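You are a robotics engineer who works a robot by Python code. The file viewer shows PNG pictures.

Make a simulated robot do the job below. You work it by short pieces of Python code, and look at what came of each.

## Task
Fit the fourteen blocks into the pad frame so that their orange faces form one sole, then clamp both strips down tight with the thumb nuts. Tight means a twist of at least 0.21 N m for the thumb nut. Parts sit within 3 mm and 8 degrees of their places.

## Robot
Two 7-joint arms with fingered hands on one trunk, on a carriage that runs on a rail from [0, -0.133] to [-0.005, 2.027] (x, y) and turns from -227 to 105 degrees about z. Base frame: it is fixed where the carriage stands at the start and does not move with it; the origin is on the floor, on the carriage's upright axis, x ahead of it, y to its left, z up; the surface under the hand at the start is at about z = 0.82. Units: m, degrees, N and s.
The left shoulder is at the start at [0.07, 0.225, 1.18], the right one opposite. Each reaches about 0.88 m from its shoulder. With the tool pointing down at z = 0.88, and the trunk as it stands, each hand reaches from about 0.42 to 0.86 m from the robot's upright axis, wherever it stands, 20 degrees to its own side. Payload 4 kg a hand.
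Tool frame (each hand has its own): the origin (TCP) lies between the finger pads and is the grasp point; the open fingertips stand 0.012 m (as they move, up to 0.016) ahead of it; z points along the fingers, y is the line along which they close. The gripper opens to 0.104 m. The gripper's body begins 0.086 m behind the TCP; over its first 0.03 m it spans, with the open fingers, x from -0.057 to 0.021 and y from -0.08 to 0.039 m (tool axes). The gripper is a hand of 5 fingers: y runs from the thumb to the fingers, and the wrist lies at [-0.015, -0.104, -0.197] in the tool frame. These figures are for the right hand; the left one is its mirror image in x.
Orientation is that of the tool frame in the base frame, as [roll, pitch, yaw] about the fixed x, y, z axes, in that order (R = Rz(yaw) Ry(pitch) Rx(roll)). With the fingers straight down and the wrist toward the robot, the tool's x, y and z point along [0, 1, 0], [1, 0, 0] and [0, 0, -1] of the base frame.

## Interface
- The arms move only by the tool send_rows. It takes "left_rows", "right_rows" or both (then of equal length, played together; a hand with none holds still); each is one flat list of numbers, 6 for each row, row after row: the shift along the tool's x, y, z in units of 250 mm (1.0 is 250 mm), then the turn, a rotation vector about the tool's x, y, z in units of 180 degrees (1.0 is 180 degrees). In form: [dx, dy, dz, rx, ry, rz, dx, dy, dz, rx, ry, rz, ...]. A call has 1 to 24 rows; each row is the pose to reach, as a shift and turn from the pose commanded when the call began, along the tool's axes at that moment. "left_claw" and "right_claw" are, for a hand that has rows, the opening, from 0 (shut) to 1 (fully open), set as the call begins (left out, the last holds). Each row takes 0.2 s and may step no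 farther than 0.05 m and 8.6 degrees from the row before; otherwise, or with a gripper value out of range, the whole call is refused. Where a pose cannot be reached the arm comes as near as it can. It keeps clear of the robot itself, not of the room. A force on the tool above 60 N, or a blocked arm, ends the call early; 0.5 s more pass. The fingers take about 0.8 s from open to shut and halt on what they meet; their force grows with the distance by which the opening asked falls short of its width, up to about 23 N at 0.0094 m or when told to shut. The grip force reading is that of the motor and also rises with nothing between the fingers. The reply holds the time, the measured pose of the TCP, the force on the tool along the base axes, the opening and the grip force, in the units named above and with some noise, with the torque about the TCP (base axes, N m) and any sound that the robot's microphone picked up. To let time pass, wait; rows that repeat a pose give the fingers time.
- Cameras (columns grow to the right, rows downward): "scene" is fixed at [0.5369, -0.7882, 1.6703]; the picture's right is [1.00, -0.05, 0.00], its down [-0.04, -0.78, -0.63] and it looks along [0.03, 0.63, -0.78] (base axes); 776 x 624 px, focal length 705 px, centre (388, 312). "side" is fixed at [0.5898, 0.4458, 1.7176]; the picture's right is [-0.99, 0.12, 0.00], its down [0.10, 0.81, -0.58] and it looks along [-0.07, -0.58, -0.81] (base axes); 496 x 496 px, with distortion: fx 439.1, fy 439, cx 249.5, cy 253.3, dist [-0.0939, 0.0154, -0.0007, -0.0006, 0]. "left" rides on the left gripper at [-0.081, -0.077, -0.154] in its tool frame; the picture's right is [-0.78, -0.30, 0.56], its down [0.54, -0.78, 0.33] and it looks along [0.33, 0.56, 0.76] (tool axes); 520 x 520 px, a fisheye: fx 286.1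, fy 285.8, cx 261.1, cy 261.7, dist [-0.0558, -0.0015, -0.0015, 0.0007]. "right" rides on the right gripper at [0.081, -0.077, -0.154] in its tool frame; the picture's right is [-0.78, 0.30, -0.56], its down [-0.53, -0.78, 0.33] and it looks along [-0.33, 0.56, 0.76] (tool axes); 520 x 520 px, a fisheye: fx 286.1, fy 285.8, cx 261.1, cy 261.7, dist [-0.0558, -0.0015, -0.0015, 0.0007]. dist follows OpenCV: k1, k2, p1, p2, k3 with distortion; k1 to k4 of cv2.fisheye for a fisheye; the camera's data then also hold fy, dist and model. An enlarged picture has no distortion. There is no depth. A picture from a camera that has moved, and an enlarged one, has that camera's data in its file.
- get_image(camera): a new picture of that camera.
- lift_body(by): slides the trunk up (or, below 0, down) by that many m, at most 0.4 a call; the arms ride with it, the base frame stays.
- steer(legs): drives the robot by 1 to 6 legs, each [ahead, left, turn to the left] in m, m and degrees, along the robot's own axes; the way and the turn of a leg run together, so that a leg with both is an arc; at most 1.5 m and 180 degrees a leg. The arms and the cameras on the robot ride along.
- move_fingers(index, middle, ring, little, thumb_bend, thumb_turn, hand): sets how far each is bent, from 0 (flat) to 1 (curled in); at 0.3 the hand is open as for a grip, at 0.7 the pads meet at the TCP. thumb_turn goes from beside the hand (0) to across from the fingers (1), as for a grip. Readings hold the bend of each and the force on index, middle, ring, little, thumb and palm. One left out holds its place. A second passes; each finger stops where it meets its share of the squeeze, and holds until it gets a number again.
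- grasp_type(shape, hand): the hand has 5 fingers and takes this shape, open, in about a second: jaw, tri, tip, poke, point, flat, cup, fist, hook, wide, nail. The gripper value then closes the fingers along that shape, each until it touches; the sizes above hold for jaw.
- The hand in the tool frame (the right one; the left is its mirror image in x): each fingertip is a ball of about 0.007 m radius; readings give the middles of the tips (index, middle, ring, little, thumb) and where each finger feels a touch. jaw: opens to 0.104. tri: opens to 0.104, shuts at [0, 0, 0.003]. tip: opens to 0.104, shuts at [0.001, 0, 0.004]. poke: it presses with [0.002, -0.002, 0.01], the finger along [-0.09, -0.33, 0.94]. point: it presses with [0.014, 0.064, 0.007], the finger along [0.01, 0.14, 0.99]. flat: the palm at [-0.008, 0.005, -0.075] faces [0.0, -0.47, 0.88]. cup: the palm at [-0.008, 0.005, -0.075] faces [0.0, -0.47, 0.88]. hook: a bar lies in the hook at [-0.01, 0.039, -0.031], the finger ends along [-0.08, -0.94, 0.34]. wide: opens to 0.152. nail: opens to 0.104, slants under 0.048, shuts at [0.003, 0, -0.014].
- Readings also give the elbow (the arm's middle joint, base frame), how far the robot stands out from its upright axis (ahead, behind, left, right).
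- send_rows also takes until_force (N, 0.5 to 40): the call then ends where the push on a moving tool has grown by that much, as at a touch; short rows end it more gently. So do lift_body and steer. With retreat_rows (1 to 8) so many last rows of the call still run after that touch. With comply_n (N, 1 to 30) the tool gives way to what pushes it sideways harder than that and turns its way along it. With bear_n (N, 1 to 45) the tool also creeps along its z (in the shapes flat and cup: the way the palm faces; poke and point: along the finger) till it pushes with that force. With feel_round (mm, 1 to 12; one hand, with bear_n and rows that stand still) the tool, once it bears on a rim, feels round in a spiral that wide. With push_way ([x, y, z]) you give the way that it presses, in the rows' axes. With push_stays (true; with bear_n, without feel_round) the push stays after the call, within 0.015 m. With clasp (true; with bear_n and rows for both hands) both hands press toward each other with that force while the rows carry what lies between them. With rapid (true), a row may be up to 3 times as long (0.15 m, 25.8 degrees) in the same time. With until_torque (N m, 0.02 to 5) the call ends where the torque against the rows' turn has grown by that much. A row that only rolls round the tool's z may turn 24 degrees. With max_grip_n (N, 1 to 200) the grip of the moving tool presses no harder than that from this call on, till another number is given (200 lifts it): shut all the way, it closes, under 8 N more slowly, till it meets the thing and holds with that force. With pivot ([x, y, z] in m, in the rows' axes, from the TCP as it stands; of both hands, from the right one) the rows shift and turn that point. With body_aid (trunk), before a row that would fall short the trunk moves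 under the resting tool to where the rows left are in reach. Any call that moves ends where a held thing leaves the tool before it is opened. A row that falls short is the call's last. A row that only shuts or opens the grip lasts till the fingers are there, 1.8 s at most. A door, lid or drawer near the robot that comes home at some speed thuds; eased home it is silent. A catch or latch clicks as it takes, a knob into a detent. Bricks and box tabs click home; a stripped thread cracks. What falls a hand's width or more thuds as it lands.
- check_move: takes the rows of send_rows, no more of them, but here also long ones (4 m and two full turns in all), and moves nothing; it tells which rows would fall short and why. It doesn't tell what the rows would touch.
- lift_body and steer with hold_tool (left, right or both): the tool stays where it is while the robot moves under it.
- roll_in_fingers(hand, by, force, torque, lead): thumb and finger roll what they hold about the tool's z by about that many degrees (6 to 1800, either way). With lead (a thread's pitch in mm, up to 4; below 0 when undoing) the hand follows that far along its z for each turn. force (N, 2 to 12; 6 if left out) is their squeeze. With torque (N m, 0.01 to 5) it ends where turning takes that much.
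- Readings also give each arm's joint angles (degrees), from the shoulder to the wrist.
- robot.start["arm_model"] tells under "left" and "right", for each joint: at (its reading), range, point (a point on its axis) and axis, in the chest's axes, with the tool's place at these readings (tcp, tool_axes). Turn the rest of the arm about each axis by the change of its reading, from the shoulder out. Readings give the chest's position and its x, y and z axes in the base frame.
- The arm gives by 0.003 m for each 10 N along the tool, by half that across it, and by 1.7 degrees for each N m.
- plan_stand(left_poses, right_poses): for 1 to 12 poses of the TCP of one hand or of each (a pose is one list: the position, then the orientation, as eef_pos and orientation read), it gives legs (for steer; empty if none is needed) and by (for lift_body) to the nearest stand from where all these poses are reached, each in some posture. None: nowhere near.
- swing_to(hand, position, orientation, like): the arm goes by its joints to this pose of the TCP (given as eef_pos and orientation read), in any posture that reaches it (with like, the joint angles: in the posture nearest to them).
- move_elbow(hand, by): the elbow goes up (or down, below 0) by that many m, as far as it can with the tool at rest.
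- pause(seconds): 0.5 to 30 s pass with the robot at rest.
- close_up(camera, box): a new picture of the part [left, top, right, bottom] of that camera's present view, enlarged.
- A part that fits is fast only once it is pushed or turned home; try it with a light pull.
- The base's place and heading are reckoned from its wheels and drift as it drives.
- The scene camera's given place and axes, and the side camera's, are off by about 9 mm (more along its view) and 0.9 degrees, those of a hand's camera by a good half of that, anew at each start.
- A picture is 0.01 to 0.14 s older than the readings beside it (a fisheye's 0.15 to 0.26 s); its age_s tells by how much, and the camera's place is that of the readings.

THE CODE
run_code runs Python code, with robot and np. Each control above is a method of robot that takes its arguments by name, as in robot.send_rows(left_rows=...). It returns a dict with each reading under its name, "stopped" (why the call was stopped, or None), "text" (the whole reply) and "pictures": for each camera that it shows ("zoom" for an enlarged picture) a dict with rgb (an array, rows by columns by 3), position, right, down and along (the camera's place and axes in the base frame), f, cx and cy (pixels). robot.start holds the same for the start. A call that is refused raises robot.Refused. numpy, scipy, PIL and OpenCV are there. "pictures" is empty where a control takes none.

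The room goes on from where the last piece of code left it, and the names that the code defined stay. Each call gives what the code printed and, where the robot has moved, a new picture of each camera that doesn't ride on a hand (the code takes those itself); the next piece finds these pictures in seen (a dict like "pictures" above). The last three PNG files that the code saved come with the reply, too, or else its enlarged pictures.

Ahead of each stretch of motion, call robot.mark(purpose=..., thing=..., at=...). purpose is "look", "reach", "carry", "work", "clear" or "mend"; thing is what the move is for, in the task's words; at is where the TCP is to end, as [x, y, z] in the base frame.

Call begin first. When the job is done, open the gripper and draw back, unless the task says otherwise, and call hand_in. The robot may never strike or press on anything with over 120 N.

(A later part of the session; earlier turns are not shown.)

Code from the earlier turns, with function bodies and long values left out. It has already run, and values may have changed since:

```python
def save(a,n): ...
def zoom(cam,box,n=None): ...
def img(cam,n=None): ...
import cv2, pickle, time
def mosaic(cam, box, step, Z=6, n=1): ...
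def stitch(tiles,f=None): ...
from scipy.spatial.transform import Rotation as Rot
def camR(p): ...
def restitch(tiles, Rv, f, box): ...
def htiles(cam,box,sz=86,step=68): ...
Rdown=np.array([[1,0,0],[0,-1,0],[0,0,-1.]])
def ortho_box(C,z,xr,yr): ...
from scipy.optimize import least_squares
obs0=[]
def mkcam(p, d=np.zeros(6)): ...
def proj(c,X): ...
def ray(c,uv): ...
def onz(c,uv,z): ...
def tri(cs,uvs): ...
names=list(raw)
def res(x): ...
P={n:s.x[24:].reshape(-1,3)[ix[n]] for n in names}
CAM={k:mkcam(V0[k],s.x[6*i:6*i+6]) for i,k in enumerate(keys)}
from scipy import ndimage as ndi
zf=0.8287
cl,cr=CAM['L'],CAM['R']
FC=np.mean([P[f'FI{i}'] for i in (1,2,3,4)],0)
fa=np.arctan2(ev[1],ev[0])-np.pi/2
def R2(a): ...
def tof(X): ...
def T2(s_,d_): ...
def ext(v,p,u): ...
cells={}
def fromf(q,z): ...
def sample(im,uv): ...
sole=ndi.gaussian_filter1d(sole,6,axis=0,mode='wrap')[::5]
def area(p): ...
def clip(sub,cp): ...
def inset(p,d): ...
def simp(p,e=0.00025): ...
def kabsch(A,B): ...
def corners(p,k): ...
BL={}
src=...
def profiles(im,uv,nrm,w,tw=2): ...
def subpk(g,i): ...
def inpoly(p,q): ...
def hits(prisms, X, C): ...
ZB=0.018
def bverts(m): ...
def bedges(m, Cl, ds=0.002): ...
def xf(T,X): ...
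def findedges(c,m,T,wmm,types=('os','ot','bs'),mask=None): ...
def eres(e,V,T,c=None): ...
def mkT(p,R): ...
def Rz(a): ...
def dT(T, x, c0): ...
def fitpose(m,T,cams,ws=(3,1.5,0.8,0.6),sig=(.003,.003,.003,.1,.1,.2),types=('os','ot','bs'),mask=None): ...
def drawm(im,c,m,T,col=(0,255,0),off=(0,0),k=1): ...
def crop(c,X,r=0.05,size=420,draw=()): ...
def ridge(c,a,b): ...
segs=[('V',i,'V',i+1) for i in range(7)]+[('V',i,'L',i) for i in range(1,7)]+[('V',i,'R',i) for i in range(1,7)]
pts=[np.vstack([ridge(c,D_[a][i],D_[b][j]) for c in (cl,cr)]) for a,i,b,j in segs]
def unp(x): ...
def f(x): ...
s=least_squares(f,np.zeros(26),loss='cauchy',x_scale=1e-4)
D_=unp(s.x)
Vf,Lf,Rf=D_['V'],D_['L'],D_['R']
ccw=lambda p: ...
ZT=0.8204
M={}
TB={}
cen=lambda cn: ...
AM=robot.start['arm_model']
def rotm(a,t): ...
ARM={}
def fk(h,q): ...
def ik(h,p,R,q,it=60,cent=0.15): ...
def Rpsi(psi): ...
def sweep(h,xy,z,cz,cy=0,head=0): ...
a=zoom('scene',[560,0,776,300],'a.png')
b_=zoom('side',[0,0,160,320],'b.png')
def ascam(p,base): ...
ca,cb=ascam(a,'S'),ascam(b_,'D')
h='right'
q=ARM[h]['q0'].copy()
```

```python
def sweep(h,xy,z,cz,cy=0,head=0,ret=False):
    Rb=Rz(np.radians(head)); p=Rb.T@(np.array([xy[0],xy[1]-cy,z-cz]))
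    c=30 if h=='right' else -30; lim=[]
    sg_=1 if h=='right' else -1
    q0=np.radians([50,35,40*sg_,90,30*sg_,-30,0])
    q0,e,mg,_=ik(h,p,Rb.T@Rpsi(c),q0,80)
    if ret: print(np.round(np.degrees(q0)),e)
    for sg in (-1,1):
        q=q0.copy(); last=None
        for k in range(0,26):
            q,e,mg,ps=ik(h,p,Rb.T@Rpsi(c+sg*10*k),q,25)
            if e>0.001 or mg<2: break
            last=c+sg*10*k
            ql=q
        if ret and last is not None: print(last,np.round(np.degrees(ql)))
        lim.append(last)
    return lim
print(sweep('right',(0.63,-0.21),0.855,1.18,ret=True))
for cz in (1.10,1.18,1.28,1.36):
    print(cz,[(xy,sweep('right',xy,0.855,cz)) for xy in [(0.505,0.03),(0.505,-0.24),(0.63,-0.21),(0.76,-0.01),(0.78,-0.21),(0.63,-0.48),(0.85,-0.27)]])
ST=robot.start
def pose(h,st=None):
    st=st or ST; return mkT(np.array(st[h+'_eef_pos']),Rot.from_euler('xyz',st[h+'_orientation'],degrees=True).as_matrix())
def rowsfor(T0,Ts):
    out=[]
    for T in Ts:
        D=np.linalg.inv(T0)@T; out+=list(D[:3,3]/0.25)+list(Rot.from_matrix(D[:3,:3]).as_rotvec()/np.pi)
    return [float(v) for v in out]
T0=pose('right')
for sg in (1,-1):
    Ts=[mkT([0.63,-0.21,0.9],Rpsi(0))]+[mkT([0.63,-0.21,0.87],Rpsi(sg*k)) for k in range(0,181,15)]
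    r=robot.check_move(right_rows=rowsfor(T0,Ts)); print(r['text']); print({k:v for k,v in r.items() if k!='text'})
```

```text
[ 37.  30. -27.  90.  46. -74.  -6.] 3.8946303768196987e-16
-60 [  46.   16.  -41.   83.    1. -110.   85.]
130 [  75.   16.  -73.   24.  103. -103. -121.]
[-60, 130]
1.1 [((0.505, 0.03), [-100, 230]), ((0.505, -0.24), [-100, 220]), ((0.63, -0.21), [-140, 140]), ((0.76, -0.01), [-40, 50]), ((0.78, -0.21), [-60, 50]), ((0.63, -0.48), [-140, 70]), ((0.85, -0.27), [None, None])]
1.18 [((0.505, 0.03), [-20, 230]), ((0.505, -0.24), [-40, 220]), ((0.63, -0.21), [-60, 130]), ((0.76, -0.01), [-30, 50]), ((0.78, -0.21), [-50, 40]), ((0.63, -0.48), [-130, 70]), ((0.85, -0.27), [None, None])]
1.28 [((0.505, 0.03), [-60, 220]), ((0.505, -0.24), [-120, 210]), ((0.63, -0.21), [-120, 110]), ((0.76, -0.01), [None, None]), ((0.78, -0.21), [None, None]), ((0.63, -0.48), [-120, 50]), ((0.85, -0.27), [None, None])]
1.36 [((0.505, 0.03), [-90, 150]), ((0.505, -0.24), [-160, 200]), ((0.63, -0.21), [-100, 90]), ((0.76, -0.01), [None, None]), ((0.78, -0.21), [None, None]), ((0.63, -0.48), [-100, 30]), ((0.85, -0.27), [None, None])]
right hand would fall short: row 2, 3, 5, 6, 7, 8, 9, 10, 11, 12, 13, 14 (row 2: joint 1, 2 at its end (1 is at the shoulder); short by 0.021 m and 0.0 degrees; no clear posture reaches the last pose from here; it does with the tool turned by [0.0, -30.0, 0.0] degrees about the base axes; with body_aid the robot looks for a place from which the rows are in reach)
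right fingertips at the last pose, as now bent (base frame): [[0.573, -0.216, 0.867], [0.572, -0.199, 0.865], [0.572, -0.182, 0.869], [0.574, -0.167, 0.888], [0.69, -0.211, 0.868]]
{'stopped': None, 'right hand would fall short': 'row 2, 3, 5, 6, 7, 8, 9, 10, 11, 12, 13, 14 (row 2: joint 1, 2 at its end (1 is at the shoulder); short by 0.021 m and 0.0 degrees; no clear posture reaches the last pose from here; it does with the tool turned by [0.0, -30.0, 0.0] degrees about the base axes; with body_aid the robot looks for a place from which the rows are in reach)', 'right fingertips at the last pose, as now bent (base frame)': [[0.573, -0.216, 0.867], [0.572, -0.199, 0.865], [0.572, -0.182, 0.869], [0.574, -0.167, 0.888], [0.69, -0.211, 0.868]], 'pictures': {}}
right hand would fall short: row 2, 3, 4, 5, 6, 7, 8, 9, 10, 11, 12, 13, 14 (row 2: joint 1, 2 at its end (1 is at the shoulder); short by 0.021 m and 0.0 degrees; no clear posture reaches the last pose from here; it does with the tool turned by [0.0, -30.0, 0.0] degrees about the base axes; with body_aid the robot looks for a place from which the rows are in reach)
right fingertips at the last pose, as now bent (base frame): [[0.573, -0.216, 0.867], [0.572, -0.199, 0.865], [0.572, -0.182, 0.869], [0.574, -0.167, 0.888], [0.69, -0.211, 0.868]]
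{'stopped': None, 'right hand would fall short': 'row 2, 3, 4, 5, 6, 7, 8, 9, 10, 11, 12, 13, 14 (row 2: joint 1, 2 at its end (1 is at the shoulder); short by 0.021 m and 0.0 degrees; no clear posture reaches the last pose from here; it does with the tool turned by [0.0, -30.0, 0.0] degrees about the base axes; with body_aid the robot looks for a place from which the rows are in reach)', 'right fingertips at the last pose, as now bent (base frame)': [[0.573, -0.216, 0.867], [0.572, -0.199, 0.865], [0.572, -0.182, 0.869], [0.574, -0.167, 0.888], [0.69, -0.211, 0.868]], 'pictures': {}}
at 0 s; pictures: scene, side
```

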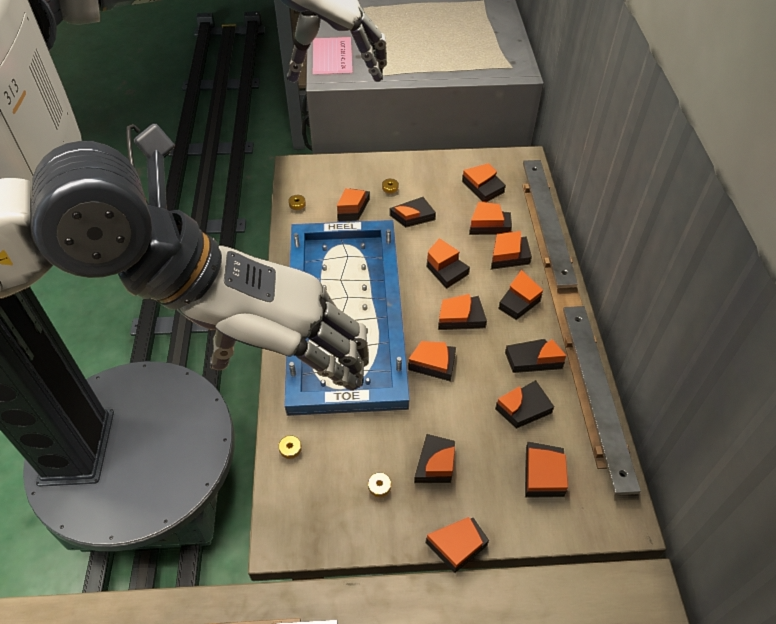

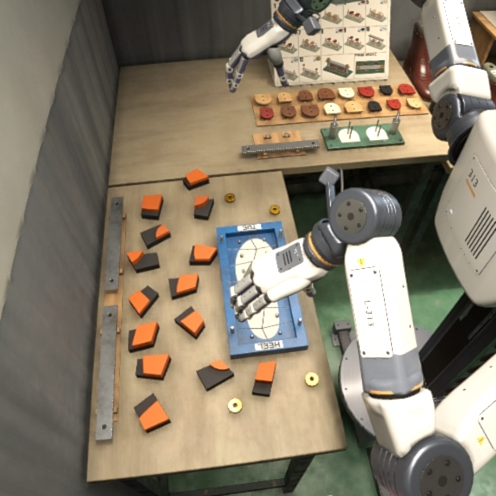

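```python
def camd(c,d):
    o=dict(c); o['C']=c['C']+d[:3]; o['R']=c['R']@Rot.from_rotvec(d[3:]).as_matrix().T; return o
cn_all=sorted(M)
for cn in cn_all:
    T=TB[cn]; TB[cn]=mkT(np.r_[xf(T,cen(cn))[:2],ZT]-Rz(np.arctan2(T[1,0],T[0,0]))@np.r_[cen(cn)[:2],0],Rz(np.arctan2(T[1,0],T[0,0])))
from scipy.sparse import lil_matrix
fixed=[n for n in names if n[0] in 'FVTNHS']
for it in range(2):
    ES={cn:{k:findedges(CAM[k],M[cn],TB[cn],1.2 if it==0 else 0.7) for k in 'SDLR'} for cn in cn_all}
    off={}; n=24+2+3*len(fixed)
    for cn in cn_all: off[cn]=n; n+=4+8+2*len(M[cn]['org'])
    def unpk(x,cn):
        o=off[cn]; m=dict(M[cn]); m['h']=m['h']+x[o+3]; m['blk']=inset(m['blk'],x[25])+x[o+4:o+12].reshape(4,2); m['org']=m['org']+x[o+12:o+12+2*len(m['org'])].reshape(-1,2)
        return m,dT(TB[cn],np.r_[x[o:o+2],x[24],0,0,x[o+2]],cen(cn))
    def f(x,sp=False):
        cs={k:camd(CAM[k],x[6*i:6*i+6]) for i,k in enumerate('SDLR')}; r=[]; dep=[]
        for cn in cn_all:
            m,T=unpk(x,cn); V=bverts(m); o=off[cn]; own=list(range(o,o+12+2*len(m['org'])))
            for i,k in enumerate('SDLR'):
                e=ES[cn][k]
                if e and len(e['t'])>40: r.append(eres(e,V,T,cs[k])/(0.25*CAM[k].get('wt',1))); dep.append(own+[24,25]+list(range(6*i,6*i+6)))
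            r.append(x[o+4:o+12]/0.0001); dep.append(own); r.append(x[o+12:own[-1]+1]/0.0004); dep.append(own)
        Xf={nm:P[nm]+x[26+3*j:29+3*j] for j,nm in enumerate(fixed)}
        for nm,k,uv in obs0:
            if nm in Xf:
                j=fixed.index(nm); i='SDLR'.index(k); r.append((proj(cs[k],Xf[nm])-uv)/0.8); dep.append(list(range(26+3*j,29+3*j))+list(range(6*i,6*i+6)))
        r.append(x[:24]/np.tile([.002]*3+[.003]*3,4)); dep.append(list(range(24)))
        if sp:
            S_=lil_matrix((sum(len(a) for a in r),len(x)),dtype=int); i0=0
            for a,d in zip(r,dep):
                S_[i0:i0+len(a),d]=1; i0+=len(a)
            return S_
        return np.concatenate(r)
    x=np.zeros(n); S_=f(x,True)
    from scipy.optimize._numdiff import approx_derivative, group_columns
    gr=group_columns(S_)
    for k in range(4):
        r0=f(x); J=approx_derivative(f,x,method='2-point',abs_step=1e-6,f0=r0,sparsity=(S_,gr)).tocsr()
        w=1/(1+r0**2/2); Hh=(J.T@J.multiply(w[:,None])).toarray(); x=x-np.linalg.solve(Hh+1e-3*np.eye(n),J.T@(w*r0))
    print(np.median(abs(f(x))),np.round(x[:24].reshape(4,6)*([1000]*3+[57.3]*3),2).tolist(),x[24:26]*1000)
    new={cn:unpk(x,cn) for cn in cn_all}
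    for cn in cn_all: M[cn],TB[cn]=new[cn]
    for i,k in enumerate('SDLR'): CAM[k]=camd(CAM[k],x[6*i:6*i+6])
    for j,nm in enumerate(fixed): P[nm]=P[nm]+x[26+3*j:29+3*j]
    ZT+=x[24]
print(ZT,{cn:round(M[cn]['h']*1000,1) for cn in cn_all})
for cn in cn_all:
    c=ccw(cells[cn]); b=M[cn]['blk']; e=np.roll(c,-1,0)-c; nn=np.c_[-e[:,1],e[:,0]]/np.linalg.norm(e,axis=1)[:,None]
    print(cn,np.round(np.sum((b-c)*nn,1)*1000,2),np.round(np.sum((np.roll(b,-1,0)-c)*nn,1)*1000,2),np.round(xf(TB[cn],cen(cn))[:2],3),round(np.degrees(np.arctan2(TB[cn][1,0],TB[cn][0,0])),1))
for nm in fixed: print(nm,np.round(P[nm]*1000,1),end='; ')
```

```text
0.18855007157806114 [[0.52, -3.02, 1.01, 0.01, -0.01, -0.01], [0.38, 3.39, 0.58, -0.03, -0.02, -0.0], [-0.45, 1.01, -1.02, -0.03, -0.11, 0.01], [-0.45, -1.01, -0.58, 0.02, -0.06, -0.03]] [-2.82522035 -0.06725769]
0.17609654958932822 [[-0.16, 1.52, -0.5, 0.0, -0.0, -0.0], [-0.23, -1.48, -0.43, 0.01, 0.0, -0.0], [0.1, -0.38, 0.57, -0.0, 0.0, -0.0], [0.3, 0.36, 0.36, 0.01, 0.0, 0.0]] [1.57675013 0.06722935]
0.8191515297874434 {'L1': np.float64(27.5), 'L2': np.float64(27.7), 'L3': np.float64(36.7), 'L4': np.float64(32.9), 'L5': np.float64(27.6), 'L6': np.float64(27.7), 'L7': np.float64(33.2), 'R1': np.float64(27.7), 'R2': np.float64(27.6), 'R3': np.float64(36.6), 'R4': np.float64(33.5), 'R5': np.float64(27.7), 'R6': np.float64(27.7), 'R7': np.float64(33.4)}
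L1 [0.49 0.54 0.45 0.6 ] [0.48 0.52 0.35 0.63] [ 0.753 -0.287] -158.1
L2 [0.48 0.41 0.4  0.42] [0.46 0.41 0.4  0.43] [ 0.777 -0.096] 45.7
L3 [0.48 0.46 0.46 0.43] [0.51 0.41 0.44 0.46] [ 0.668 -0.023] 126.4
L4 [0.54 0.38 0.49 0.37] [0.54 0.39 0.5  0.41] [0.779 0.003] -179.5
L5 [0.54 0.29 0.55 0.3 ] [0.58 0.36 0.44 0.37] [ 0.641 -0.475] -152.8
L6 [0.62 0.41 0.51 0.43] [0.66 0.38 0.57 0.41] [ 0.633 -0.205] 165.9
L7 [0.61 0.53 0.57 0.46] [0.6  0.63 0.49 0.53] [ 0.623 -0.362] -108.7
R1 [0.48 0.54 1.06 0.56] [0.52 0.45 1.15 0.69] [0.626 0.105] 24.1
R2 [0.5  0.44 0.84 0.5 ] [0.58 0.41 1.   0.42] [0.759 0.172] -56.9
R3 [0.59 0.45 0.84 0.41] [0.56 0.38 0.77 0.45] [0.524 0.129] 74.6
R4 [0.53 0.38 0.83 0.42] [0.58 0.36 0.89 0.34] [0.758 0.075] -5.9
R5 [0.57 0.46 0.62 0.34] [0.52 0.33 0.74 0.48] [ 0.762 -0.385] 75.1
R6 [0.52 0.4  0.66 0.47] [0.58 0.46 0.64 0.39] [ 0.683 -0.122] 6.8
R7 [0.5  0.65 0.63 0.58] [0.59 0.66 0.58 0.51] [ 0.776 -0.205] -170.5
FO1 [420.2  70.  845. ]; FO2 [589.7  70.9 845.4]; FO3 [ 592.  -279.8  845.3]; FO4 [ 422.5 -280.6  845. ]; FI1 [441.6  49.  845.3]; FI2 [568.4  49.5 845.2]; FI3 [ 570.2 -258.5  845.6]; FI4 [ 443.6 -259.6  844.9]; V1 [512.1   8.7 827.2]; V2 [499.7 -42.1 827.3]; V3 [510.6 -78.1 827.4]; V4 [ 497.3 -126.   827.6]; V5 [ 508.6 -175.8  827.7]; V6 [ 496.2 -211.7  827.7]; T1 [431.4  19.3 870.9]; T2 [579.2  20.4 870.9]; T3 [ 580.9 -229.3  871. ]; T4 [ 432.9 -230.   870.5]; N1 [425.7 140.4 834.2]; N2 [590.1 175.3 834.1]; N3 [ 430.4 -334.7  833.5]; N4 [ 546.5 -394.   833.5]; H1 [850.2 192.1 842.8]; H2 [852.  -57.6 843.2]; H3 [ 853.2 -151.3  843.1]; H4 [ 855.8 -400.9  843.3]; SA1 [834.3 216.7 842.3]; SA2 [865.8 216.6 842.7]; SA3 [867.5 -82.3 842.8]; SA4 [835.9 -82.  842.6]; SB1 [ 837.2 -126.7  842.5]; SB2 [ 868.8 -126.7  842.8]; SB3 [ 871.6 -425.4  842.4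]; SB4 [ 840.3 -425.4  842.4];
at 0 s; pictures: none, as the robot has not moved
```

```python
def nearest(p,q):
    e=np.roll(p,-1,0)-p; t=np.clip(np.sum((q-p)*e,1)/np.sum(e*e,1),0,1); c=p+e*t[:,None]; d=np.linalg.norm(q-c,axis=1); i=np.argmin(d)
    return (-d[i] if inpoly(p,q[None])[0] else d[i]),c[i],i,t[i]*np.linalg.norm(e[i]),np.linalg.norm(e[i])
def centroid(p):
    cr_=p[:,0]*np.roll(p[:,1],-1)-np.roll(p[:,0],-1)*p[:,1]; return ((p+np.roll(p,-1,0))*cr_[:,None]).sum(0)/(3*cr_.sum())
def com(m):
    a,b=abs(area(m['blk']))*ZB,abs(area(m['org']))*(m['h']-ZB); return (centroid(m['blk'])*a+centroid(m['org'])*b)/(a+b)
def pinch(m,c,psi):
    d=np.array([np.cos(np.radians(psi)),np.sin(np.radians(psi))]); out=[]; p=m['org']
    cs_=corners(p,3 if abs(area(p))<9e-4 else 4)
    for sg in (1,-1):
        s=0.06
        for k in range(40):
            dist,cp,_,_,_=nearest(p,c+sg*s*d)
            if abs(dist-0.007)<2e-5: break
            s-=dist-0.007
            if s<0: return None
        b=c+sg*s*d; out.append((b,np.degrees(np.arccos(np.clip((b-cp)@d*sg/dist,-1,1))),np.linalg.norm(cs_-cp,axis=1).min()))
    mid=(out[0][0]+out[1][0])/2
    return dict(c=mid,psi=psi,w=np.linalg.norm(out[0][0]-out[1][0])-0.014,ang=(out[0][1],out[1][1]),edge=min(out[0][2],out[1][2]),off=abs((com(m)-mid)@[-d[1],d[0]]),balls=(out[0][0],out[1][0]))
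def bestpinch(cn,psi0,rng=24):
    m=M[cn]; best=None
    for psi in np.arange(psi0-rng,psi0+rng+1,3):
        n=np.array([-np.sin(np.radians(psi)),np.cos(np.radians(psi))])
        for o in np.arange(-0.016,0.0161,0.002):
            g=pinch(m,centroid(m['org'])+n*o,psi)
            if g is None or g['edge']<0.006: continue
            g['cost']=(max(g['ang'])/12)**2+(g['off']/0.012)**2+(0.004/g['edge'])**2
            if best is None or g['cost']<best['cost']: best=g
    return best
GR={}
for cn in cn_all:
    th=np.degrees(np.arctan2(TB[cn][1,0],TB[cn][0,0]))
    for nm,p0 in (('X',0),('Y',90)):
        g=bestpinch(cn,p0,36 if cn[1] in '17' else 21); GR[cn,nm]=g
        print(cn,nm,'psi',g['psi'],'w %.1f'%(g['w']*1000),'ang',np.round(g['ang']),'off %.1f edge %.1f'%(g['off']*1000,g['edge']*1000),'pick',round((g['psi']+th+180)%360-180),round((g['psi']+th)%360-180),np.round(np.array(g['balls'])*1000).tolist())
```

```text
L1 X psi -3 w 29.5 ang [18. 21.] off 3.4 edge 8.4 pick -161 19 [[10.0, 124.0], [-33.0, 127.0]]
L1 Y psi 108 w 23.9 ang [13. 11.] off 12.4 edge 15.0 pick -50 130 [[-20.0, 142.0], [-9.0, 106.0]]
L2 X psi -9 w 34.0 ang [5. 5.] off 0.3 edge 17.9 pick 37 -143 [[5.0, 83.0], [-42.0, 91.0]]
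L2 Y psi 90 w 43.1 ang [7. 7.] off 3.1 edge 10.2 pick 136 -44 [[-24.0, 116.0], [-24.0, 59.0]]
L3 X psi 9 w 36.4 ang [ 8. 11.] off 0.4 edge 15.4 pick 135 -45 [[4.0, 49.0], [-46.0, 41.0]]
L3 Y psi 90 w 40.3 ang [7. 7.] off 2.3 edge 9.7 pick -144 36 [[-27.0, 71.0], [-27.0, 17.0]]
L4 X psi -15 w 39.6 ang [1. 1.] off 0.4 edge 14.1 pick 165 -15 [[1.0, -9.0], [-51.0, 5.0]]
L4 Y psi 96 w 44.6 ang [1. 2.] off 1.3 edge 9.3 pick -84 96 [[-31.0, 29.0], [-25.0, -29.0]]
L5 X psi 3 w 49.0 ang [10.  7.] off 1.7 edge 16.1 pick -150 30 [[2.0, -43.0], [-61.0, -46.0]]
L5 Y psi 90 w 41.2 ang [9. 7.] off 0.6 edge 19.0 pick -63 117 [[-30.0, -18.0], [-30.0, -73.0]]
L6 X psi -9 w 48.9 ang [11. 12.] off 1.2 edge 16.6 pick 157 -23 [[1.0, -91.0], [-61.0, -82.0]]
L6 Y psi 90 w 41.1 ang [7. 8.] off 1.7 edge 13.3 pick -104 76 [[-32.0, -60.0], [-32.0, -116.0]]
L7 X psi 21 w 30.1 ang [ 4. 10.] off 7.4 edge 6.8 pick -88 92 [[-3.0, -112.0], [-44.0, -128.0]]
L7 Y psi 90 w 30.7 ang [ 8. 12.] off 10.4 edge 6.9 pick -19 161 [[-20.0, -102.0], [-20.0, -146.0]]
R1 X psi 15 w 21.2 ang [12.  0.] off 4.6 edge 6.1 pick 39 -141 [[33.0, 127.0], [-1.0, 118.0]]
R1 Y psi 63 w 13.2 ang [21. 20.] off 1.1 edge 12.4 pick 87 -93 [[31.0, 130.0], [19.0, 106.0]]
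R2 X psi -3 w 37.7 ang [10. 11.] off 0.6 edge 21.0 pick -60 120 [[45.0, 83.0], [-7.0, 86.0]]
R2 Y psi 87 w 49.0 ang [4. 1.] off 5.1 edge 8.5 pick 30 -150 [[25.0, 117.0], [22.0, 55.0]]
R3 X psi 9 w 39.1 ang [7. 8.] off 0.3 edge 12.2 pick 84 -96 [[48.0, 46.0], [-5.0, 37.0]]
R3 Y psi 84 w 33.8 ang [2. 1.] off 0.6 edge 11.6 pick 159 -21 [[29.0, 66.0], [24.0, 19.0]]
R4 X psi -3 w 45.6 ang [12. 13.] off 1.5 edge 17.0 pick -9 171 [[52.0, 2.0], [-8.0, 5.0]]
R4 Y psi 90 w 41.3 ang [7. 4.] off 0.9 edge 17.7 pick 84 -96 [[25.0, 31.0], [25.0, -25.0]]
R5 X psi 9 w 52.0 ang [4. 4.] off 0.4 edge 20.3 pick 84 -96 [[56.0, -37.0], [-9.0, -48.0]]
R5 Y psi 96 w 47.5 ang [2. 1.] off 0.7 edge 18.2 pick 171 -9 [[24.0, -12.0], [30.0, -74.0]]
R6 X psi -18 w 43.1 ang [2. 2.] off 1.7 edge 11.2 pick -11 169 [[47.0, -97.0], [-8.0, -80.0]]
R6 Y psi 90 w 40.9 ang [7. 7.] off 4.3 edge 7.1 pick 97 -83 [[24.0, -62.0], [24.0, -117.0]]
R7 X psi -9 w 27.2 ang [27. 25.] off 2.0 edge 12.6 pick -180 0 [[28.0, -128.0], [-13.0, -122.0]]
R7 Y psi 99 w 26.0 ang [16. 14.] off 14.8 edge 9.9 pick -72 108 [[5.0, -102.0], [12.0, -142.0]]
at 0 s; pictures: none, as the robot has not moved
```

```python
def wrap(a): return (a+180)%360-180
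def yawof(T): return np.degrees(np.arctan2(T[1,0],T[0,0]))
def bestq(h,p,R,n=6):
    sg=1 if h=='right' else -1; best=None
    for q0 in ([37,30,-27,90,46,-74,-6],[45,20,-45,80,10,-100,80],[70,30,-60,50,100,-100,-100],[10,50,0,90,60,-50,0]):
        q0=np.radians(q0)*(np.ones(7) if h=='right' else MIR)
        q,e,mg,ps=ik(h,p,R,q0,60)
        if best is None or (e*1e4-mg)<(best[1]*1e4-best[2]): best=(q,e,mg,ps)
    return best
# mirror signs of the joints
for s5 in (1,-1):
    MIR=np.array([1,1,1,1,s5,1,s5]); q=ARM['right']['q0']; p,R,_,_=fk('left',q*MIR); print(s5,np.round(p,3),np.round(R,2).tolist())
```

```text
1 [ 0.463  0.42  -0.02 ] [[0.0, 1.0, 0.0], [1.0, -0.0, 0.0], [0.0, 0.0, -1.0]]
-1 [0.374 0.274 0.332] [[0.19, 0.9, -0.39], [-0.63, -0.19, -0.76], [-0.76, 0.39, 0.53]]
at 0 s; pictures: none, as the robot has not moved
```

```python
MIR=np.ones(7)
TF=mkT(np.r_[FC[:2]+[0.0005,0.0002],ZT+0.008],Rz(fa))
def gripT(cn,g,psi,tilt=0,z=0.005):
    return mkT(np.r_[g['c'],M[cn]['h']+z],Rpsi(psi)@Rot.from_euler('y',tilt,degrees=True).as_matrix())
def pathtest(h,cn,g,psi,cz,tilt=0):
    G=gripT(cn,g,psi,tilt); A=TB[cn]@G; B=TF@G; th=yawof(TB[cn]); pp=wrap(psi+th)
    q,e,mg,ps=bestq(h,A[:3,3]-[0,0,cz],A[:3,:3]); mgs=[mg if e<1e-3 else -e*1000]; el=[np.degrees(q[3])]; q1=q
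    dl=(psi-pp)
    for t in np.linspace(0,1,13)[1:]:
        p=A[:3,3]*(1-t)+B[:3,3]*t+[0,0,0.05*min(1,6*t,6*(1-t))]
        q,e,mg,ps=ik(h,p-[0,0,cz],Rz(np.radians(dl*t))@A[:3,:3],q,20); mgs.append(mg if e<1e-3 else -e*1000)
    return f'{mgs[0]:4.0f}/{min(mgs):4.0f}/{mgs[-1]:4.0f} el{el[0]:3.0f}'
cands=[('right','L7','Y',90),('right','R7','Y',99),('right','R7','X',171),('right','L5','X',183),('right','L5','Y',90),('right','R5','Y',-84),('right','L6','X',171),('right','L6','Y',-90),('right','R6','X',-18),('right','L1','Y',108),('right','L1','X',177),('right','L2','X',-9),('left','L2','X',-9),('left','L2','Y',-90),
('left','R1','X',15),('left','R1','Y',-105),('left','R2','X',-3),('left','R2','Y',87),('left','R4','X',-3),('left','R4','Y',-90),('left','L4','X',-195),('left','L3','X',-171),('left','L3','Y',-90),('left','R3','Y',-96)]
for h,cn,nm,psi in cands:
    print(h[0],cn,nm,psi,round(wrap(psi+yawof(TB[cn]))),' | '.join(pathtest(h,cn,GR[cn,nm],psi,cz) for cz in (0.98,1.04,1.10,1.16)))
```

```text
r L7 Y 90 -19   32/  31/  31 el 95 |   36/  35/  35 el 96 |   42/  39/  39 el 96 |   47/  41/  44 el 93
r R7 Y 99 -72  -30/-1445/-452 el  3 |  -27/-1488/-955 el  3 |  -28/-1343/-380 el  3 |  -33/-1301/-634 el  3
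r R7 X 171 0   41/  -3/   1 el 43 |   43/   4/   5 el 45 |   42/   8/   8 el 44 |   38/  11/  11 el 40
r L5 X 183 30   38/   3/   5 el 63 |   44/   7/   9 el 64 |   50/  10/  12 el 63 |   56/  13/  14 el 60
r L5 Y 90 -63   13/  13/  38 el 78 |   16/  16/  37 el 79 |   20/  20/  37 el 79 |   25/  25/  39 el 76
r R5 Y -84 -9   45/  13/  15 el 52 |   50/  14/  16 el 53 |   51/  13/  16 el 53 |   47/  11/  14 el 49
r L6 X 171 -23   24/   5/   5 el 98 |   25/   8/   8 el 99 |   26/  11/  11 el 98 |   29/  14/  14 el 96
r L6 Y -90 76   32/  13/  15 el 71 |   36/  10/  10 el 72 |   39/   5/   5 el 71 |   43/   4/   4 el 69
r R6 X -18 -11   29/  24/  24 el 85 |   30/  22/  22 el 86 |   32/  23/  23 el 86 |   36/  25/  25 el 83
r L1 Y 108 -50   21/  21/  36 el 61 |   23/  23/  39 el 62 |   26/  26/  42 el 61 |   30/  30/  45 el 58
r L1 X 177 19   45/   5/   5 el 63 |   50/   9/   9 el 65 |   56/  12/  12 el 64 |   59/  14/  14 el 61
r L2 X -9 37   28/  26/  26 el 30 |   31/  25/  25 el 33 |   29/  22/  22 el 31 |   22/  21/  21 el 24
l L2 X -9 37  -84/ -84/  29 el 23 | -111/-111/  27 el 20 | -114/-114/  28 el 20 | -118/-118/  30 el 20
l L2 Y -90 -44  -32/-1230/-1080 el  3 |  -29/-1338/-1069 el  3 |  -33/-1332/-1132 el  3 |  -39/ -39/  45 el 23
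l R1 X 15 39   19/  19/  31 el 89 |   18/  18/  30 el 91 |   15/  15/  29 el 90 |   13/  13/  28 el 87
l R1 Y -105 -81   34/  30/  33 el 71 |   38/  34/  37 el 73 |   42/  37/  39 el 72 |   46/  39/  42 el 69
l R2 X -3 -60   27/  27/  27 el 29 |   30/  25/  25 el 32 |   29/  23/  23 el 31 |   21/  21/  22 el 23
l R2 Y 87 30   28/  10/  11 el 58 |   31/  13/  13 el 59 |   34/  13/  13 el 58 |   39/  11/  11 el 55
l R4 X -3 -9   39/  28/  28 el 59 |   39/  28/  28 el 60 |   39/  29/  29 el 60 |   38/  29/  29 el 57
l R4 Y -90 -96  -48/-944/-699 el  3 |  -43/ -43/  35 el  5 |  -41/-1060/-644 el  6 |  -47/-1143/-1118 el  6
l L4 X -195 -15   25/ -27/ -23 el 39 |   26/  -2/  -2 el 42 |   25/   4/   4 el 41 |   24/   5/   5 el 37
l L3 X -171 -45   40/   7/   7 el 73 |   40/  10/  10 el 74 |   40/  14/  14 el 74 |   39/  16/  16 el 72
l L3 Y -90 36   18/  18/  45 el 62 |   17/  17/  46 el 64 |   17/  17/  46 el 63 |   19/  19/  46 el 60
l R3 Y -96 -21   26/  26/  39 el118 |   24/  24/  40 el120 |   24/  24/  40 el120 |   27/  27/  38 el117
at 0 s; pictures: none, as the robot has not moved
```

```python
for cz in (1.06,1.12,1.18):
    for h,p in (('right',(0.853,-0.276)),('left',(0.85,0.066))):
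        o=[]
        for tl in (0,10,20):
            R=Rot.from_euler('y',-tl,degrees=True).as_matrix()@Rpsi(0)
            q,e,mg,ps=bestq(h,np.array([p[0],p[1],0.845-cz]),R); o.append((tl,round(e*1000,1),round(mg),round(np.degrees(q[3]))))
        print(cz,h,o)
src2=r'''
from scipy.spatial.transform import Slerp
LOG=[]
def upd(r):
    global ST
    ST=r; LOG.append({k:v for k,v in r.items() if k!='pictures'}); return r
def inv(T): return np.linalg.inv(T)
def ang(Ra,Rb): return np.degrees(np.linalg.norm(Rot.from_matrix(Ra.T@Rb).as_rotvec()))
def dense(Ts):
    ps=[Ts[0][:3,3]]; rv=[]; 
    for A,B in zip(Ts,Ts[1:]):
        d=np.linalg.norm(B[:3,3]-A[:3,3]); w=Rot.from_matrix(B[:3,:3]@A[:3,:3].T).as_rotvec()
        n=max(2,int(max(d/0.001,np.degrees(np.linalg.norm(w))/0.2)))
        for k in range(1,n+1): ps.append(A[:3,3]+(B[:3,3]-A[:3,3])*k/n); rv.append(w/n)
    return np.array(ps),np.array(rv)
def curve(Ts,sm=12):
    # rounded polyline through the poses
    ps,rv=dense(Ts); Rs=[Rot.from_matrix(Ts[0][:3,:3])]
    for w in rv: Rs.append(Rot.from_rotvec(w)*Rs[-1])
    qs=np.array([r.as_quat() for r in Rs])
    for i in range(1,len(qs)):
        if qs[i]@qs[i-1]<0: qs[i]*=-1
    X=np.c_[ps,qs]
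    if sm and len(Ts)>2:
        k=min(len(X)-1,4*sm); Xp=np.vstack([2*X[0]-X[k:0:-1],X,2*X[-1]-X[-2:-k-2:-1]])
        Xs=ndi.gaussian_filter1d(Xp,sm,axis=0,mode='nearest')[k:-k]; Xs[0]=X[0]; Xs[-1]=X[-1]; X=Xs
    return X
def cost(X,dmax,amax):
    R=Rot.from_quat(X[:,3:]); a=np.degrees((R[1:]*R[:-1].inv()).magnitude()); d=np.linalg.norm(np.diff(X[:,:3],axis=0),axis=1)
    return np.r_[0,np.cumsum(np.maximum(np.maximum(d/dmax,a/amax),1e-9))]
def steps(L,e0,e1,n=None):
    k=1
    while True:
        w=np.ones(k)
        for i,v in enumerate(e0[:k]): w[i]=min(w[i],v)
        for i,v in enumerate(e1[:k]): w[-1-i]=min(w[-1-i],v)
        if (w.sum()>=L and n is None) or k==n: return np.cumsum(w)/w.sum()
        k+=1
def plan(Ts,dmax=0.04,amax=8.3,e0=(.45,.8),e1=(.1,.35,.7),sm=12,n=None):
    X=curve(Ts,sm); c=cost(X,dmax,amax); u=steps(c[-1],e0,e1,n)*c[-1]
    Y=np.array([np.interp(u,c,X[:,i]) for i in range(7)]).T
    out=[mkT(y[:3],Rot.from_quat(y[3:]).as_matrix()) for y in Y]; out[-1]=Ts[-1].copy(); return out
def brief(r,h):
    return f"t={r['clock']} stop={r['stopped']} pos={r[h+'_eef_pos']} ori={r[h+'_orientation']} F={r[h+'_contact_force']} M={r[h+'_moment']} gap={r[h+'_finger_gap']} ff={r[h+'_finger forces']} q={r[h+'_joint angles']}"
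STD=None
def extra(r):
    ks=[k for k in r if k not in robot.start and k!='pictures']
    return {k:r[k] for k in ks}
def play(paths,claw={},quiet=False,**kw):
    n=len(next(iter(paths.values()))); i=0
    while i<n:
        m=min(24,n-i) if n-i<=24 or n-i>48 else (n-i+1)//2
        a=dict(kw)
        for h,Ts in paths.items():
            a[h+'_rows']=rowsfor(CMD[h],Ts[i:i+m])
            if h in claw and i==0: a[h+'_claw']=float(claw[h])
        r=upd(robot.send_rows(**a))
        for h,Ts in paths.items():
            Tm=pose(h); Tc=Ts[i+m-1]; d=np.linalg.norm(Tm[:3,3]-Tc[:3,3])
            CMD[h]=Tc.copy() if not r['stopped'] and 'bear_n' not in kw and 'comply_n' not in kw else Tm
            if not quiet or r['stopped']: print(h,brief(r,h),'off',np.round((Tm[:3,3]-Tc[:3,3])*1000,1),round(ang(Tm[:3,:3],Tc[:3,:3]),2))
        if extra(r): print(extra(r))
        if r['stopped']: return r
        i+=m
    return r
def chk(h,Ts,pre=()):
    Ts=list(pre)+list(Ts)
    if len(Ts)>24: Ts=[Ts[int(round(i))] for i in np.linspace(0,len(Ts)-1,24)]
    r=robot.check_move(**{h+'_rows':rowsfor(CMD[h],Ts)}); return r['text'].split('\n')[0]
def up(T,dz): T=T.copy(); T[2,3]+=dz; return T
def atz(T,z): T=T.copy(); T[2,3]=z; return T
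def eul(T): return [float(v) for v in Rot.from_matrix(T[:3,:3]).as_euler('xyz',degrees=True)]
def mark(p,t,T): robot.mark(purpose=p,thing=t,at=[round(float(v),4) for v in T[:3,3]])
'''
exec(src2)
CMD={h:pose(h) for h in ('left','right')}
for h in CMD: CMD[h][:3,:3]=Rpsi(0)
G=gripT('L5',GR['L5','Y'],90); A=TB['L5']@G; print(np.round(A,3))
q,e,mg,ps=bestq('right',A[:3,3]+[0,0,0.11-1.12],A[:3,:3]); print(np.degrees(q),e,mg,ps[3]+[0,0,1.12])
```

```text
1.06 right [(0, np.float64(22.4), 1, 3), (10, np.float64(0.0), 26, 28), (20, np.float64(0.0), 43, 45)]
1.06 left [(0, np.float64(32.0), 18, 23), (10, np.float64(0.0), 12, 14), (20, np.float64(0.0), 27, 40)]
1.12 right [(0, np.float64(26.7), 1, 3), (10, np.float64(0.0), 18, 20), (20, np.float64(0.0), 38, 40)]
1.12 left [(0, np.float64(37.7), 18, 21), (10, np.float64(5.7), 11, 13), (20, np.float64(0.0), 24, 34)]
1.18 right [(0, np.float64(38.0), 1, 3), (10, np.float64(8.2), 10, 12), (20, np.float64(0.0), 28, 30)]
1.18 left [(0, np.float64(47.4), 18, 21), (10, np.float64(21.7), 18, 20), (20, np.float64(0.0), 17, 19)]
[[ 0.889  0.457  0.     0.638]
 [ 0.457 -0.889  0.    -0.477]
 [ 0.     0.    -1.     0.852]
 [ 0.     0.     0.     1.   ]]
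[  72.59249395   52.12711675  -55.13262557   79.04717303   37.37602215
 -100.87369044   74.30264275] 4.565493694937964e-16 14.126309562918852 [ 0.28496453 -0.48330341  1.0646292 ]
at 0 s; pictures: none, as the robot has not moved
```

```python
H1=up(A,0.11)
mark('reach','block',A)
r=upd(robot.lift_body(by=-0.08)); print(brief(r,'right'),r['chest position'])
CMD['left']=up(CMD['left'],-0.08)
r=upd(robot.grasp_type(shape='tip',hand='right')); print(r['right_fingertips'],r['right_bend'],r['right_finger_gap'])
r=upd(robot.swing_to(hand='right',position=[float(v) for v in H1[:3,3]],orientation=eul(H1),like=[72,52,-55,79,37,-100,74])); print(r['text'])
CMD['right']=H1.copy()
p=img('right','a.png'); print({k:v for k,v in p.items() if k!='rgb'})
```

```text
t=1.6 stop=None pos=[0.4624, -0.4184, 1.08] ori=[-179.9, -0.1, 90.1] F=[0.9, 0.5, -0.4] M=[-0.01, 0.0, 0.03] gap=0.1037 ff=[0.0, 0.1, 0.0, 0.0, 0.0, 0.1] q=[13.6, 115.7, 0.6, 112.9, 104.6, -59.2, 24.4] [-0.0004, -0.0009, 1.0999]
[[0.0003, 0.0584, 0.0033], [-0.0091, -0.0034, -0.0456], [-0.0245, -0.0073, -0.0519], [-0.0372, -0.0093, -0.0563], [0.0, -0.0591, 0.0019]] [0.31, 0.92, 0.93, 0.92, 0.3, 0.97] 0.1034
clock: 5.4
left_eef_pos: [0.509, 0.094, 1.0309]
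left_orientation: [-180.0, 0.0, 90.0]
left_contact_force: [-0.6, 0.5, 0.0]
left_moment: [-0.01, -0.01, -0.05]
left_finger_gap: 0.1035
left_grasp_force: 0.1
left_shape: jaw
left_bend: [0.3, 0.3, 0.3, 0.3, 0.3, 0.97]
left_finger forces: [0.1, 0.1, 0.0, 0.1, 0.0, 0.0]
left_fingertips: [[-0.0057, 0.0583, 0.0027], [0.0113, 0.0581, 0.0039], [0.0284, 0.0602, 0.0003], [0.0436, 0.0567, -0.0186], [-0.0002, -0.059, 0.0025]]
left_joint angles: [80.1, 29.8, -53.8, 117.7, 56.3, -113.1, 67.7]
left_elbow: [0.3709, 0.3794, 1.0583]
right_eef_pos: [0.6375, -0.4765, 0.9624]
right_orientation: [-179.9, -0.1, 27.4]
right_contact_force: [-0.6, 0.2, -0.3]
right_moment: [0.0, 0.0, -0.04]
right_finger_gap: 0.104
right_grasp_force: 0.2
right_shape: tip
right_bend: [0.3, 0.93, 0.95, 0.96, 0.3, 0.97]
right_finger forces: [0.0, 0.0, 0.0, 0.0, 0.0, 0.0]
right_fingertips: [[-0.0002, 0.0593, 0.0028], [-0.0088, -0.0038, -0.0468], [-0.0249, -0.0068, -0.0548], [-0.0358, -0.0094, -0.062], [0.0003, -0.0594, 0.0022]]
right_joint angles: [73.2, 51.1, -51.9, 78.7, 35.9, -103.3, 71.7]
right_elbow: [0.2901, -0.4793, 1.0451]
trunk travel left (down, up): [-0.595, 0.345]
robot x, y, heading: [-0.0011, 0.0021, 0.2]
stands out: [0.676, 0.228, 2.247, 0.556]
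chest position: [-0.0001, -0.0012, 1.0995]
chest axes: [[1.0, 0.0, 0.0001], [0.0, 1.0, 0.0002], [-0.0001, -0.0002, 1.0]]
{'position': array([ 0.6729, -0.3722,  1.1154]), 'right': array([-0.5526, -0.6214,  0.5553]), 'down': array([-0.8325,  0.4429, -0.3328]), 'along': array([-0.039 , -0.6463, -0.7621]), 'f': 286.1, 'cx': 261.1, 'cy': 261.7, 'fy': 285.8, 'dist': array([-0.0558, -0.0015, -0.0015,  0.0007]), 'model': 'fisheye', 'age_s': 0.183}
at 5 s; pictures: scene, side, a.png
```

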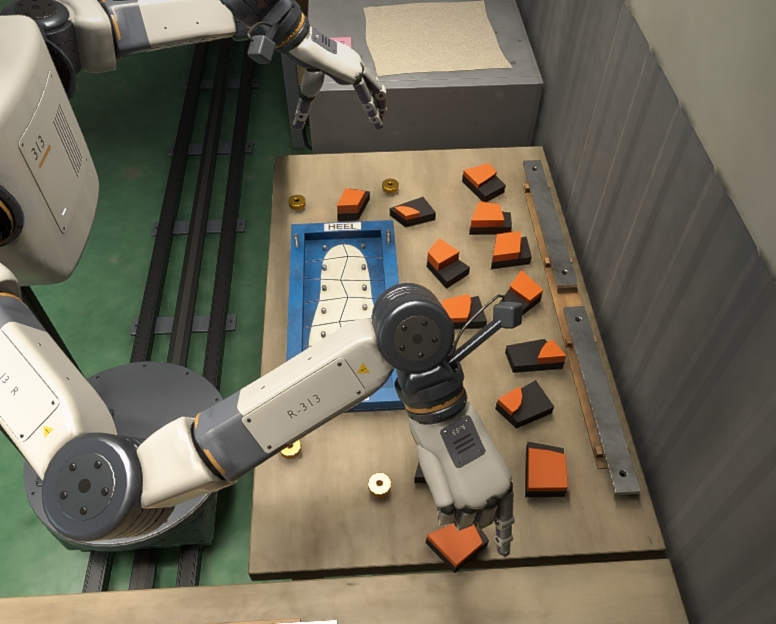

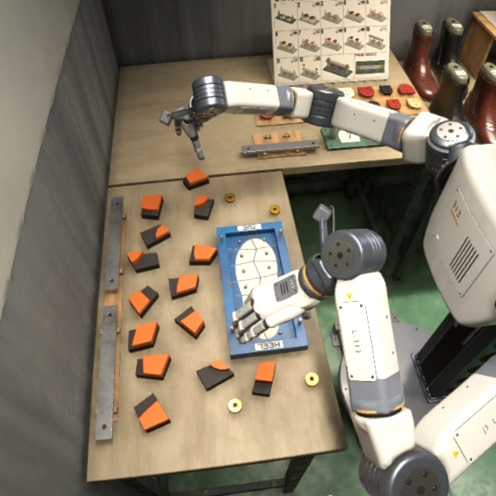

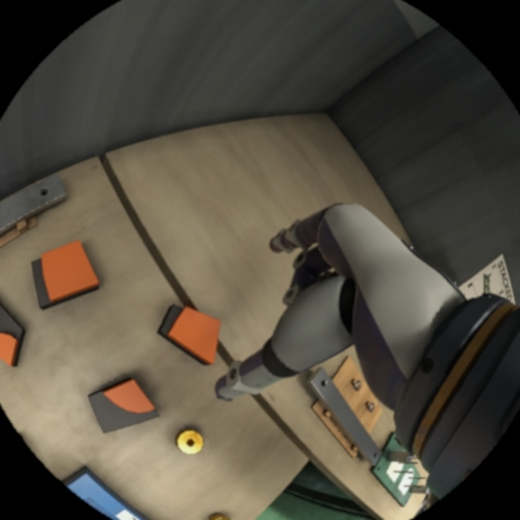

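```python
src3=r'''
def campose(c): return mkT(c['C'],c['R'].T)
def setpose(c,T): c=dict(c); c['C']=T[:3,3].copy(); c['R']=T[:3,:3].T.copy(); return c
def px_native(cam,Tc,X):
    Y=xf(inv(Tc),X); x,y=Y[...,0]/Y[...,2],Y[...,1]/Y[...,2]; r=np.hypot(x,y)+1e-12
    if cam=='scene': return np.stack([705.2*x+388,705.2*y+312],-1)
    if cam=='side':
        k=1-0.0939*r**2+0.0154*r**4; return np.stack([439.1*x*k+249.5,439*y*k+253.3],-1)
    t=np.arctan(r); td=t*(1-0.0558*t**2-0.0015*t**4-0.0015*t**6+0.0007*t**8)
    return np.stack([286.1*x*td/r+261.1,285.8*y*td/r+261.7],-1)
def look(cam,Tc,X,r=0.045,n=1):
    # enlarged picture round the point X; Tc: the camera's pose in the frame that X is given in
    X=np.asarray(X); o=np.array([[a,b,c] for a in(-1,0,1) for b in(-1,0,1) for c in(-.4,.4) if not(a and b)])*r
    u=px_native(cam,Tc,X+o); W,H={'scene':(776,624),'side':(496,496)}.get(cam,(520,520))
    lo,hi=u.min(0),u.max(0); mid=(lo+hi)/2; k=max((hi[0]-lo[0])/W,(hi[1]-lo[1])/H,1/6); hw=np.array([W,H])*k/2
    mid=np.clip(mid,hw,np.array([W,H])-hw); box=[int(round(v)) for v in np.r_[mid-hw,mid+hw]]
    ps=[zoom(cam,box) for i in range(n)]; p=ps[0]
    c=setpose(dict(rgb=np.mean([q['rgb'] for q in ps],0).round().astype(np.uint8),f=p['f'],cx=p['cx'],cy=p['cy'],name=cam,nom=mkT(p['position'],camR(p).T)),Tc)
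    if cam=='right': c['blur']=1.6
    return c
def fitcam(views,ws=(8,4,2,1,0.7)):
    # views: (camera, model, pose); all cameras share one pose
    T0=campose(views[0][0]); x=np.zeros(6); c0=xf(inv(T0),np.mean([xf(T,np.r_[m['blk'].mean(0),.02]) for c,m,T in views],0))
    for w in ws:
        Tc=dT(T0,x,c0); es=[(findedges(setpose(c,Tc),m,T,w),bverts(m),T,c) for c,m,T in views]; es=[e for e in es if e[0]]
        f=lambda x:np.concatenate([eres(e,V,T,setpose(c,dT(T0,x,c0)))/0.25 for e,V,T,c in es]+[x/np.array([.01]*3+[.02]*3)])
        s=least_squares(f,x,loss='cauchy',f_scale=max(1,2*w),x_scale=[.001]*3+[.005]*3); x=s.x
    Tc=dT(T0,x,c0)
    return Tc,dict(x=x,c0=c0,info=[(len(e['t']),e['tot'],round(float(np.median(abs(eres(e,V,T,setpose(c,Tc))))),2)) for e,V,T,c in es],H=s.jac.T@s.jac)
'''
exec(src3)
def nomT(p): return mkT(np.array(p['position']),camR(p).T)
E0={h:inv(pose(h,robot.start))@nomT(robot.start['pictures'][h]) for h in ('left','right')}
print(np.round(E0['right'],4)); print(np.round(inv(pose('right'))@nomT(p),4))
# camera poses in W at the start
def startcam(k,h):
    Rc=CAM[k]['R'].T@Rdown   # correction turn
    return mkT(CAM[k]['C'],Rc@camR(robot.start['pictures'][h]).T)
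CAL={h:[] for h in ('left','right')}
for k,h in (('R','right'),('L','left')):
    Tc=startcam(k,h); Th=pose(h,robot.start); Th[:3,:3]=Rpsi(0); CAL[h].append((Th,Tc,np.array([0.62,-0.1,0.84]),1.0))
    D=inv(E0[h])@inv(Th)@Tc; print(h,np.round(D[:3,3]*1000,1),np.round(Rot.from_matrix(D[:3,:3]).as_rotvec(degrees=True),2))
Tg=CMD['right']@inv(CAL['right'][0][0])@CAL['right'][0][1]
vs=[(look('right',Tg,xf(TB[cn],cen(cn)),0.055),M[cn],TB[cn]) for cn in ('L5','R5','L7')]
Tc,inf=fitcam(vs); print(np.round(inf['x']*([1000]*3+[57.3]*3),2),inf['info'])
D=inv(E0['right'])@inv(CMD['right'])@Tc; print(np.round(D[:3,3]*1000,1),np.round(Rot.from_matrix(D[:3,:3]).as_rotvec(degrees=True),2))
tips=np.array(ST['right_fingertips'])[[0,4]]
ft=[look('right',E0['right'],t,0.025) for t in tips]
ims=[crop(setpose(c,Tc),xf(T,np.r_[m['blk'].mean(0),.015]),draw=[(m,T)]) for c,m,T in vs]
for c,t in zip(ft,tips):
    im=crop(c,t,0.025); cv2.circle(im,(210,210),int(420*7/50),(0,255,0),1); ims.append(im)
save(np.vstack([np.hstack(ims[:3]),np.hstack(ims[3:]+[ims[0]*0])]),'a.png')
```

```text
[[-0.7756 -0.5347 -0.3353  0.0817]
 [ 0.2947 -0.7766  0.5569 -0.0774]
 [-0.5582  0.3331  0.7599 -0.1532]
 [ 0.      0.      0.      1.    ]]
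[[-0.7757 -0.5359 -0.3334  0.0797]
 [ 0.2964 -0.7757  0.5571 -0.0766]
 [-0.5572  0.3333  0.7606 -0.1527]
 [ 0.      0.      0.      1.    ]]
right [ 4.3  2.6 -3.7] [-0.16  0.02 -0.27]
left [ 3.6  0.4 16.9] [-0.02  0.19 -0.24]
[ 3.21  2.25  0.43  0.2  -0.06  0.18] [(174, 199, 0.05), (195, 198, 0.04), (116, 149, 0.07)]
[ 2.3  0.7 -5.1] [-0.13 -0.23 -0.38]
at 5 s; pictures: a.png
```

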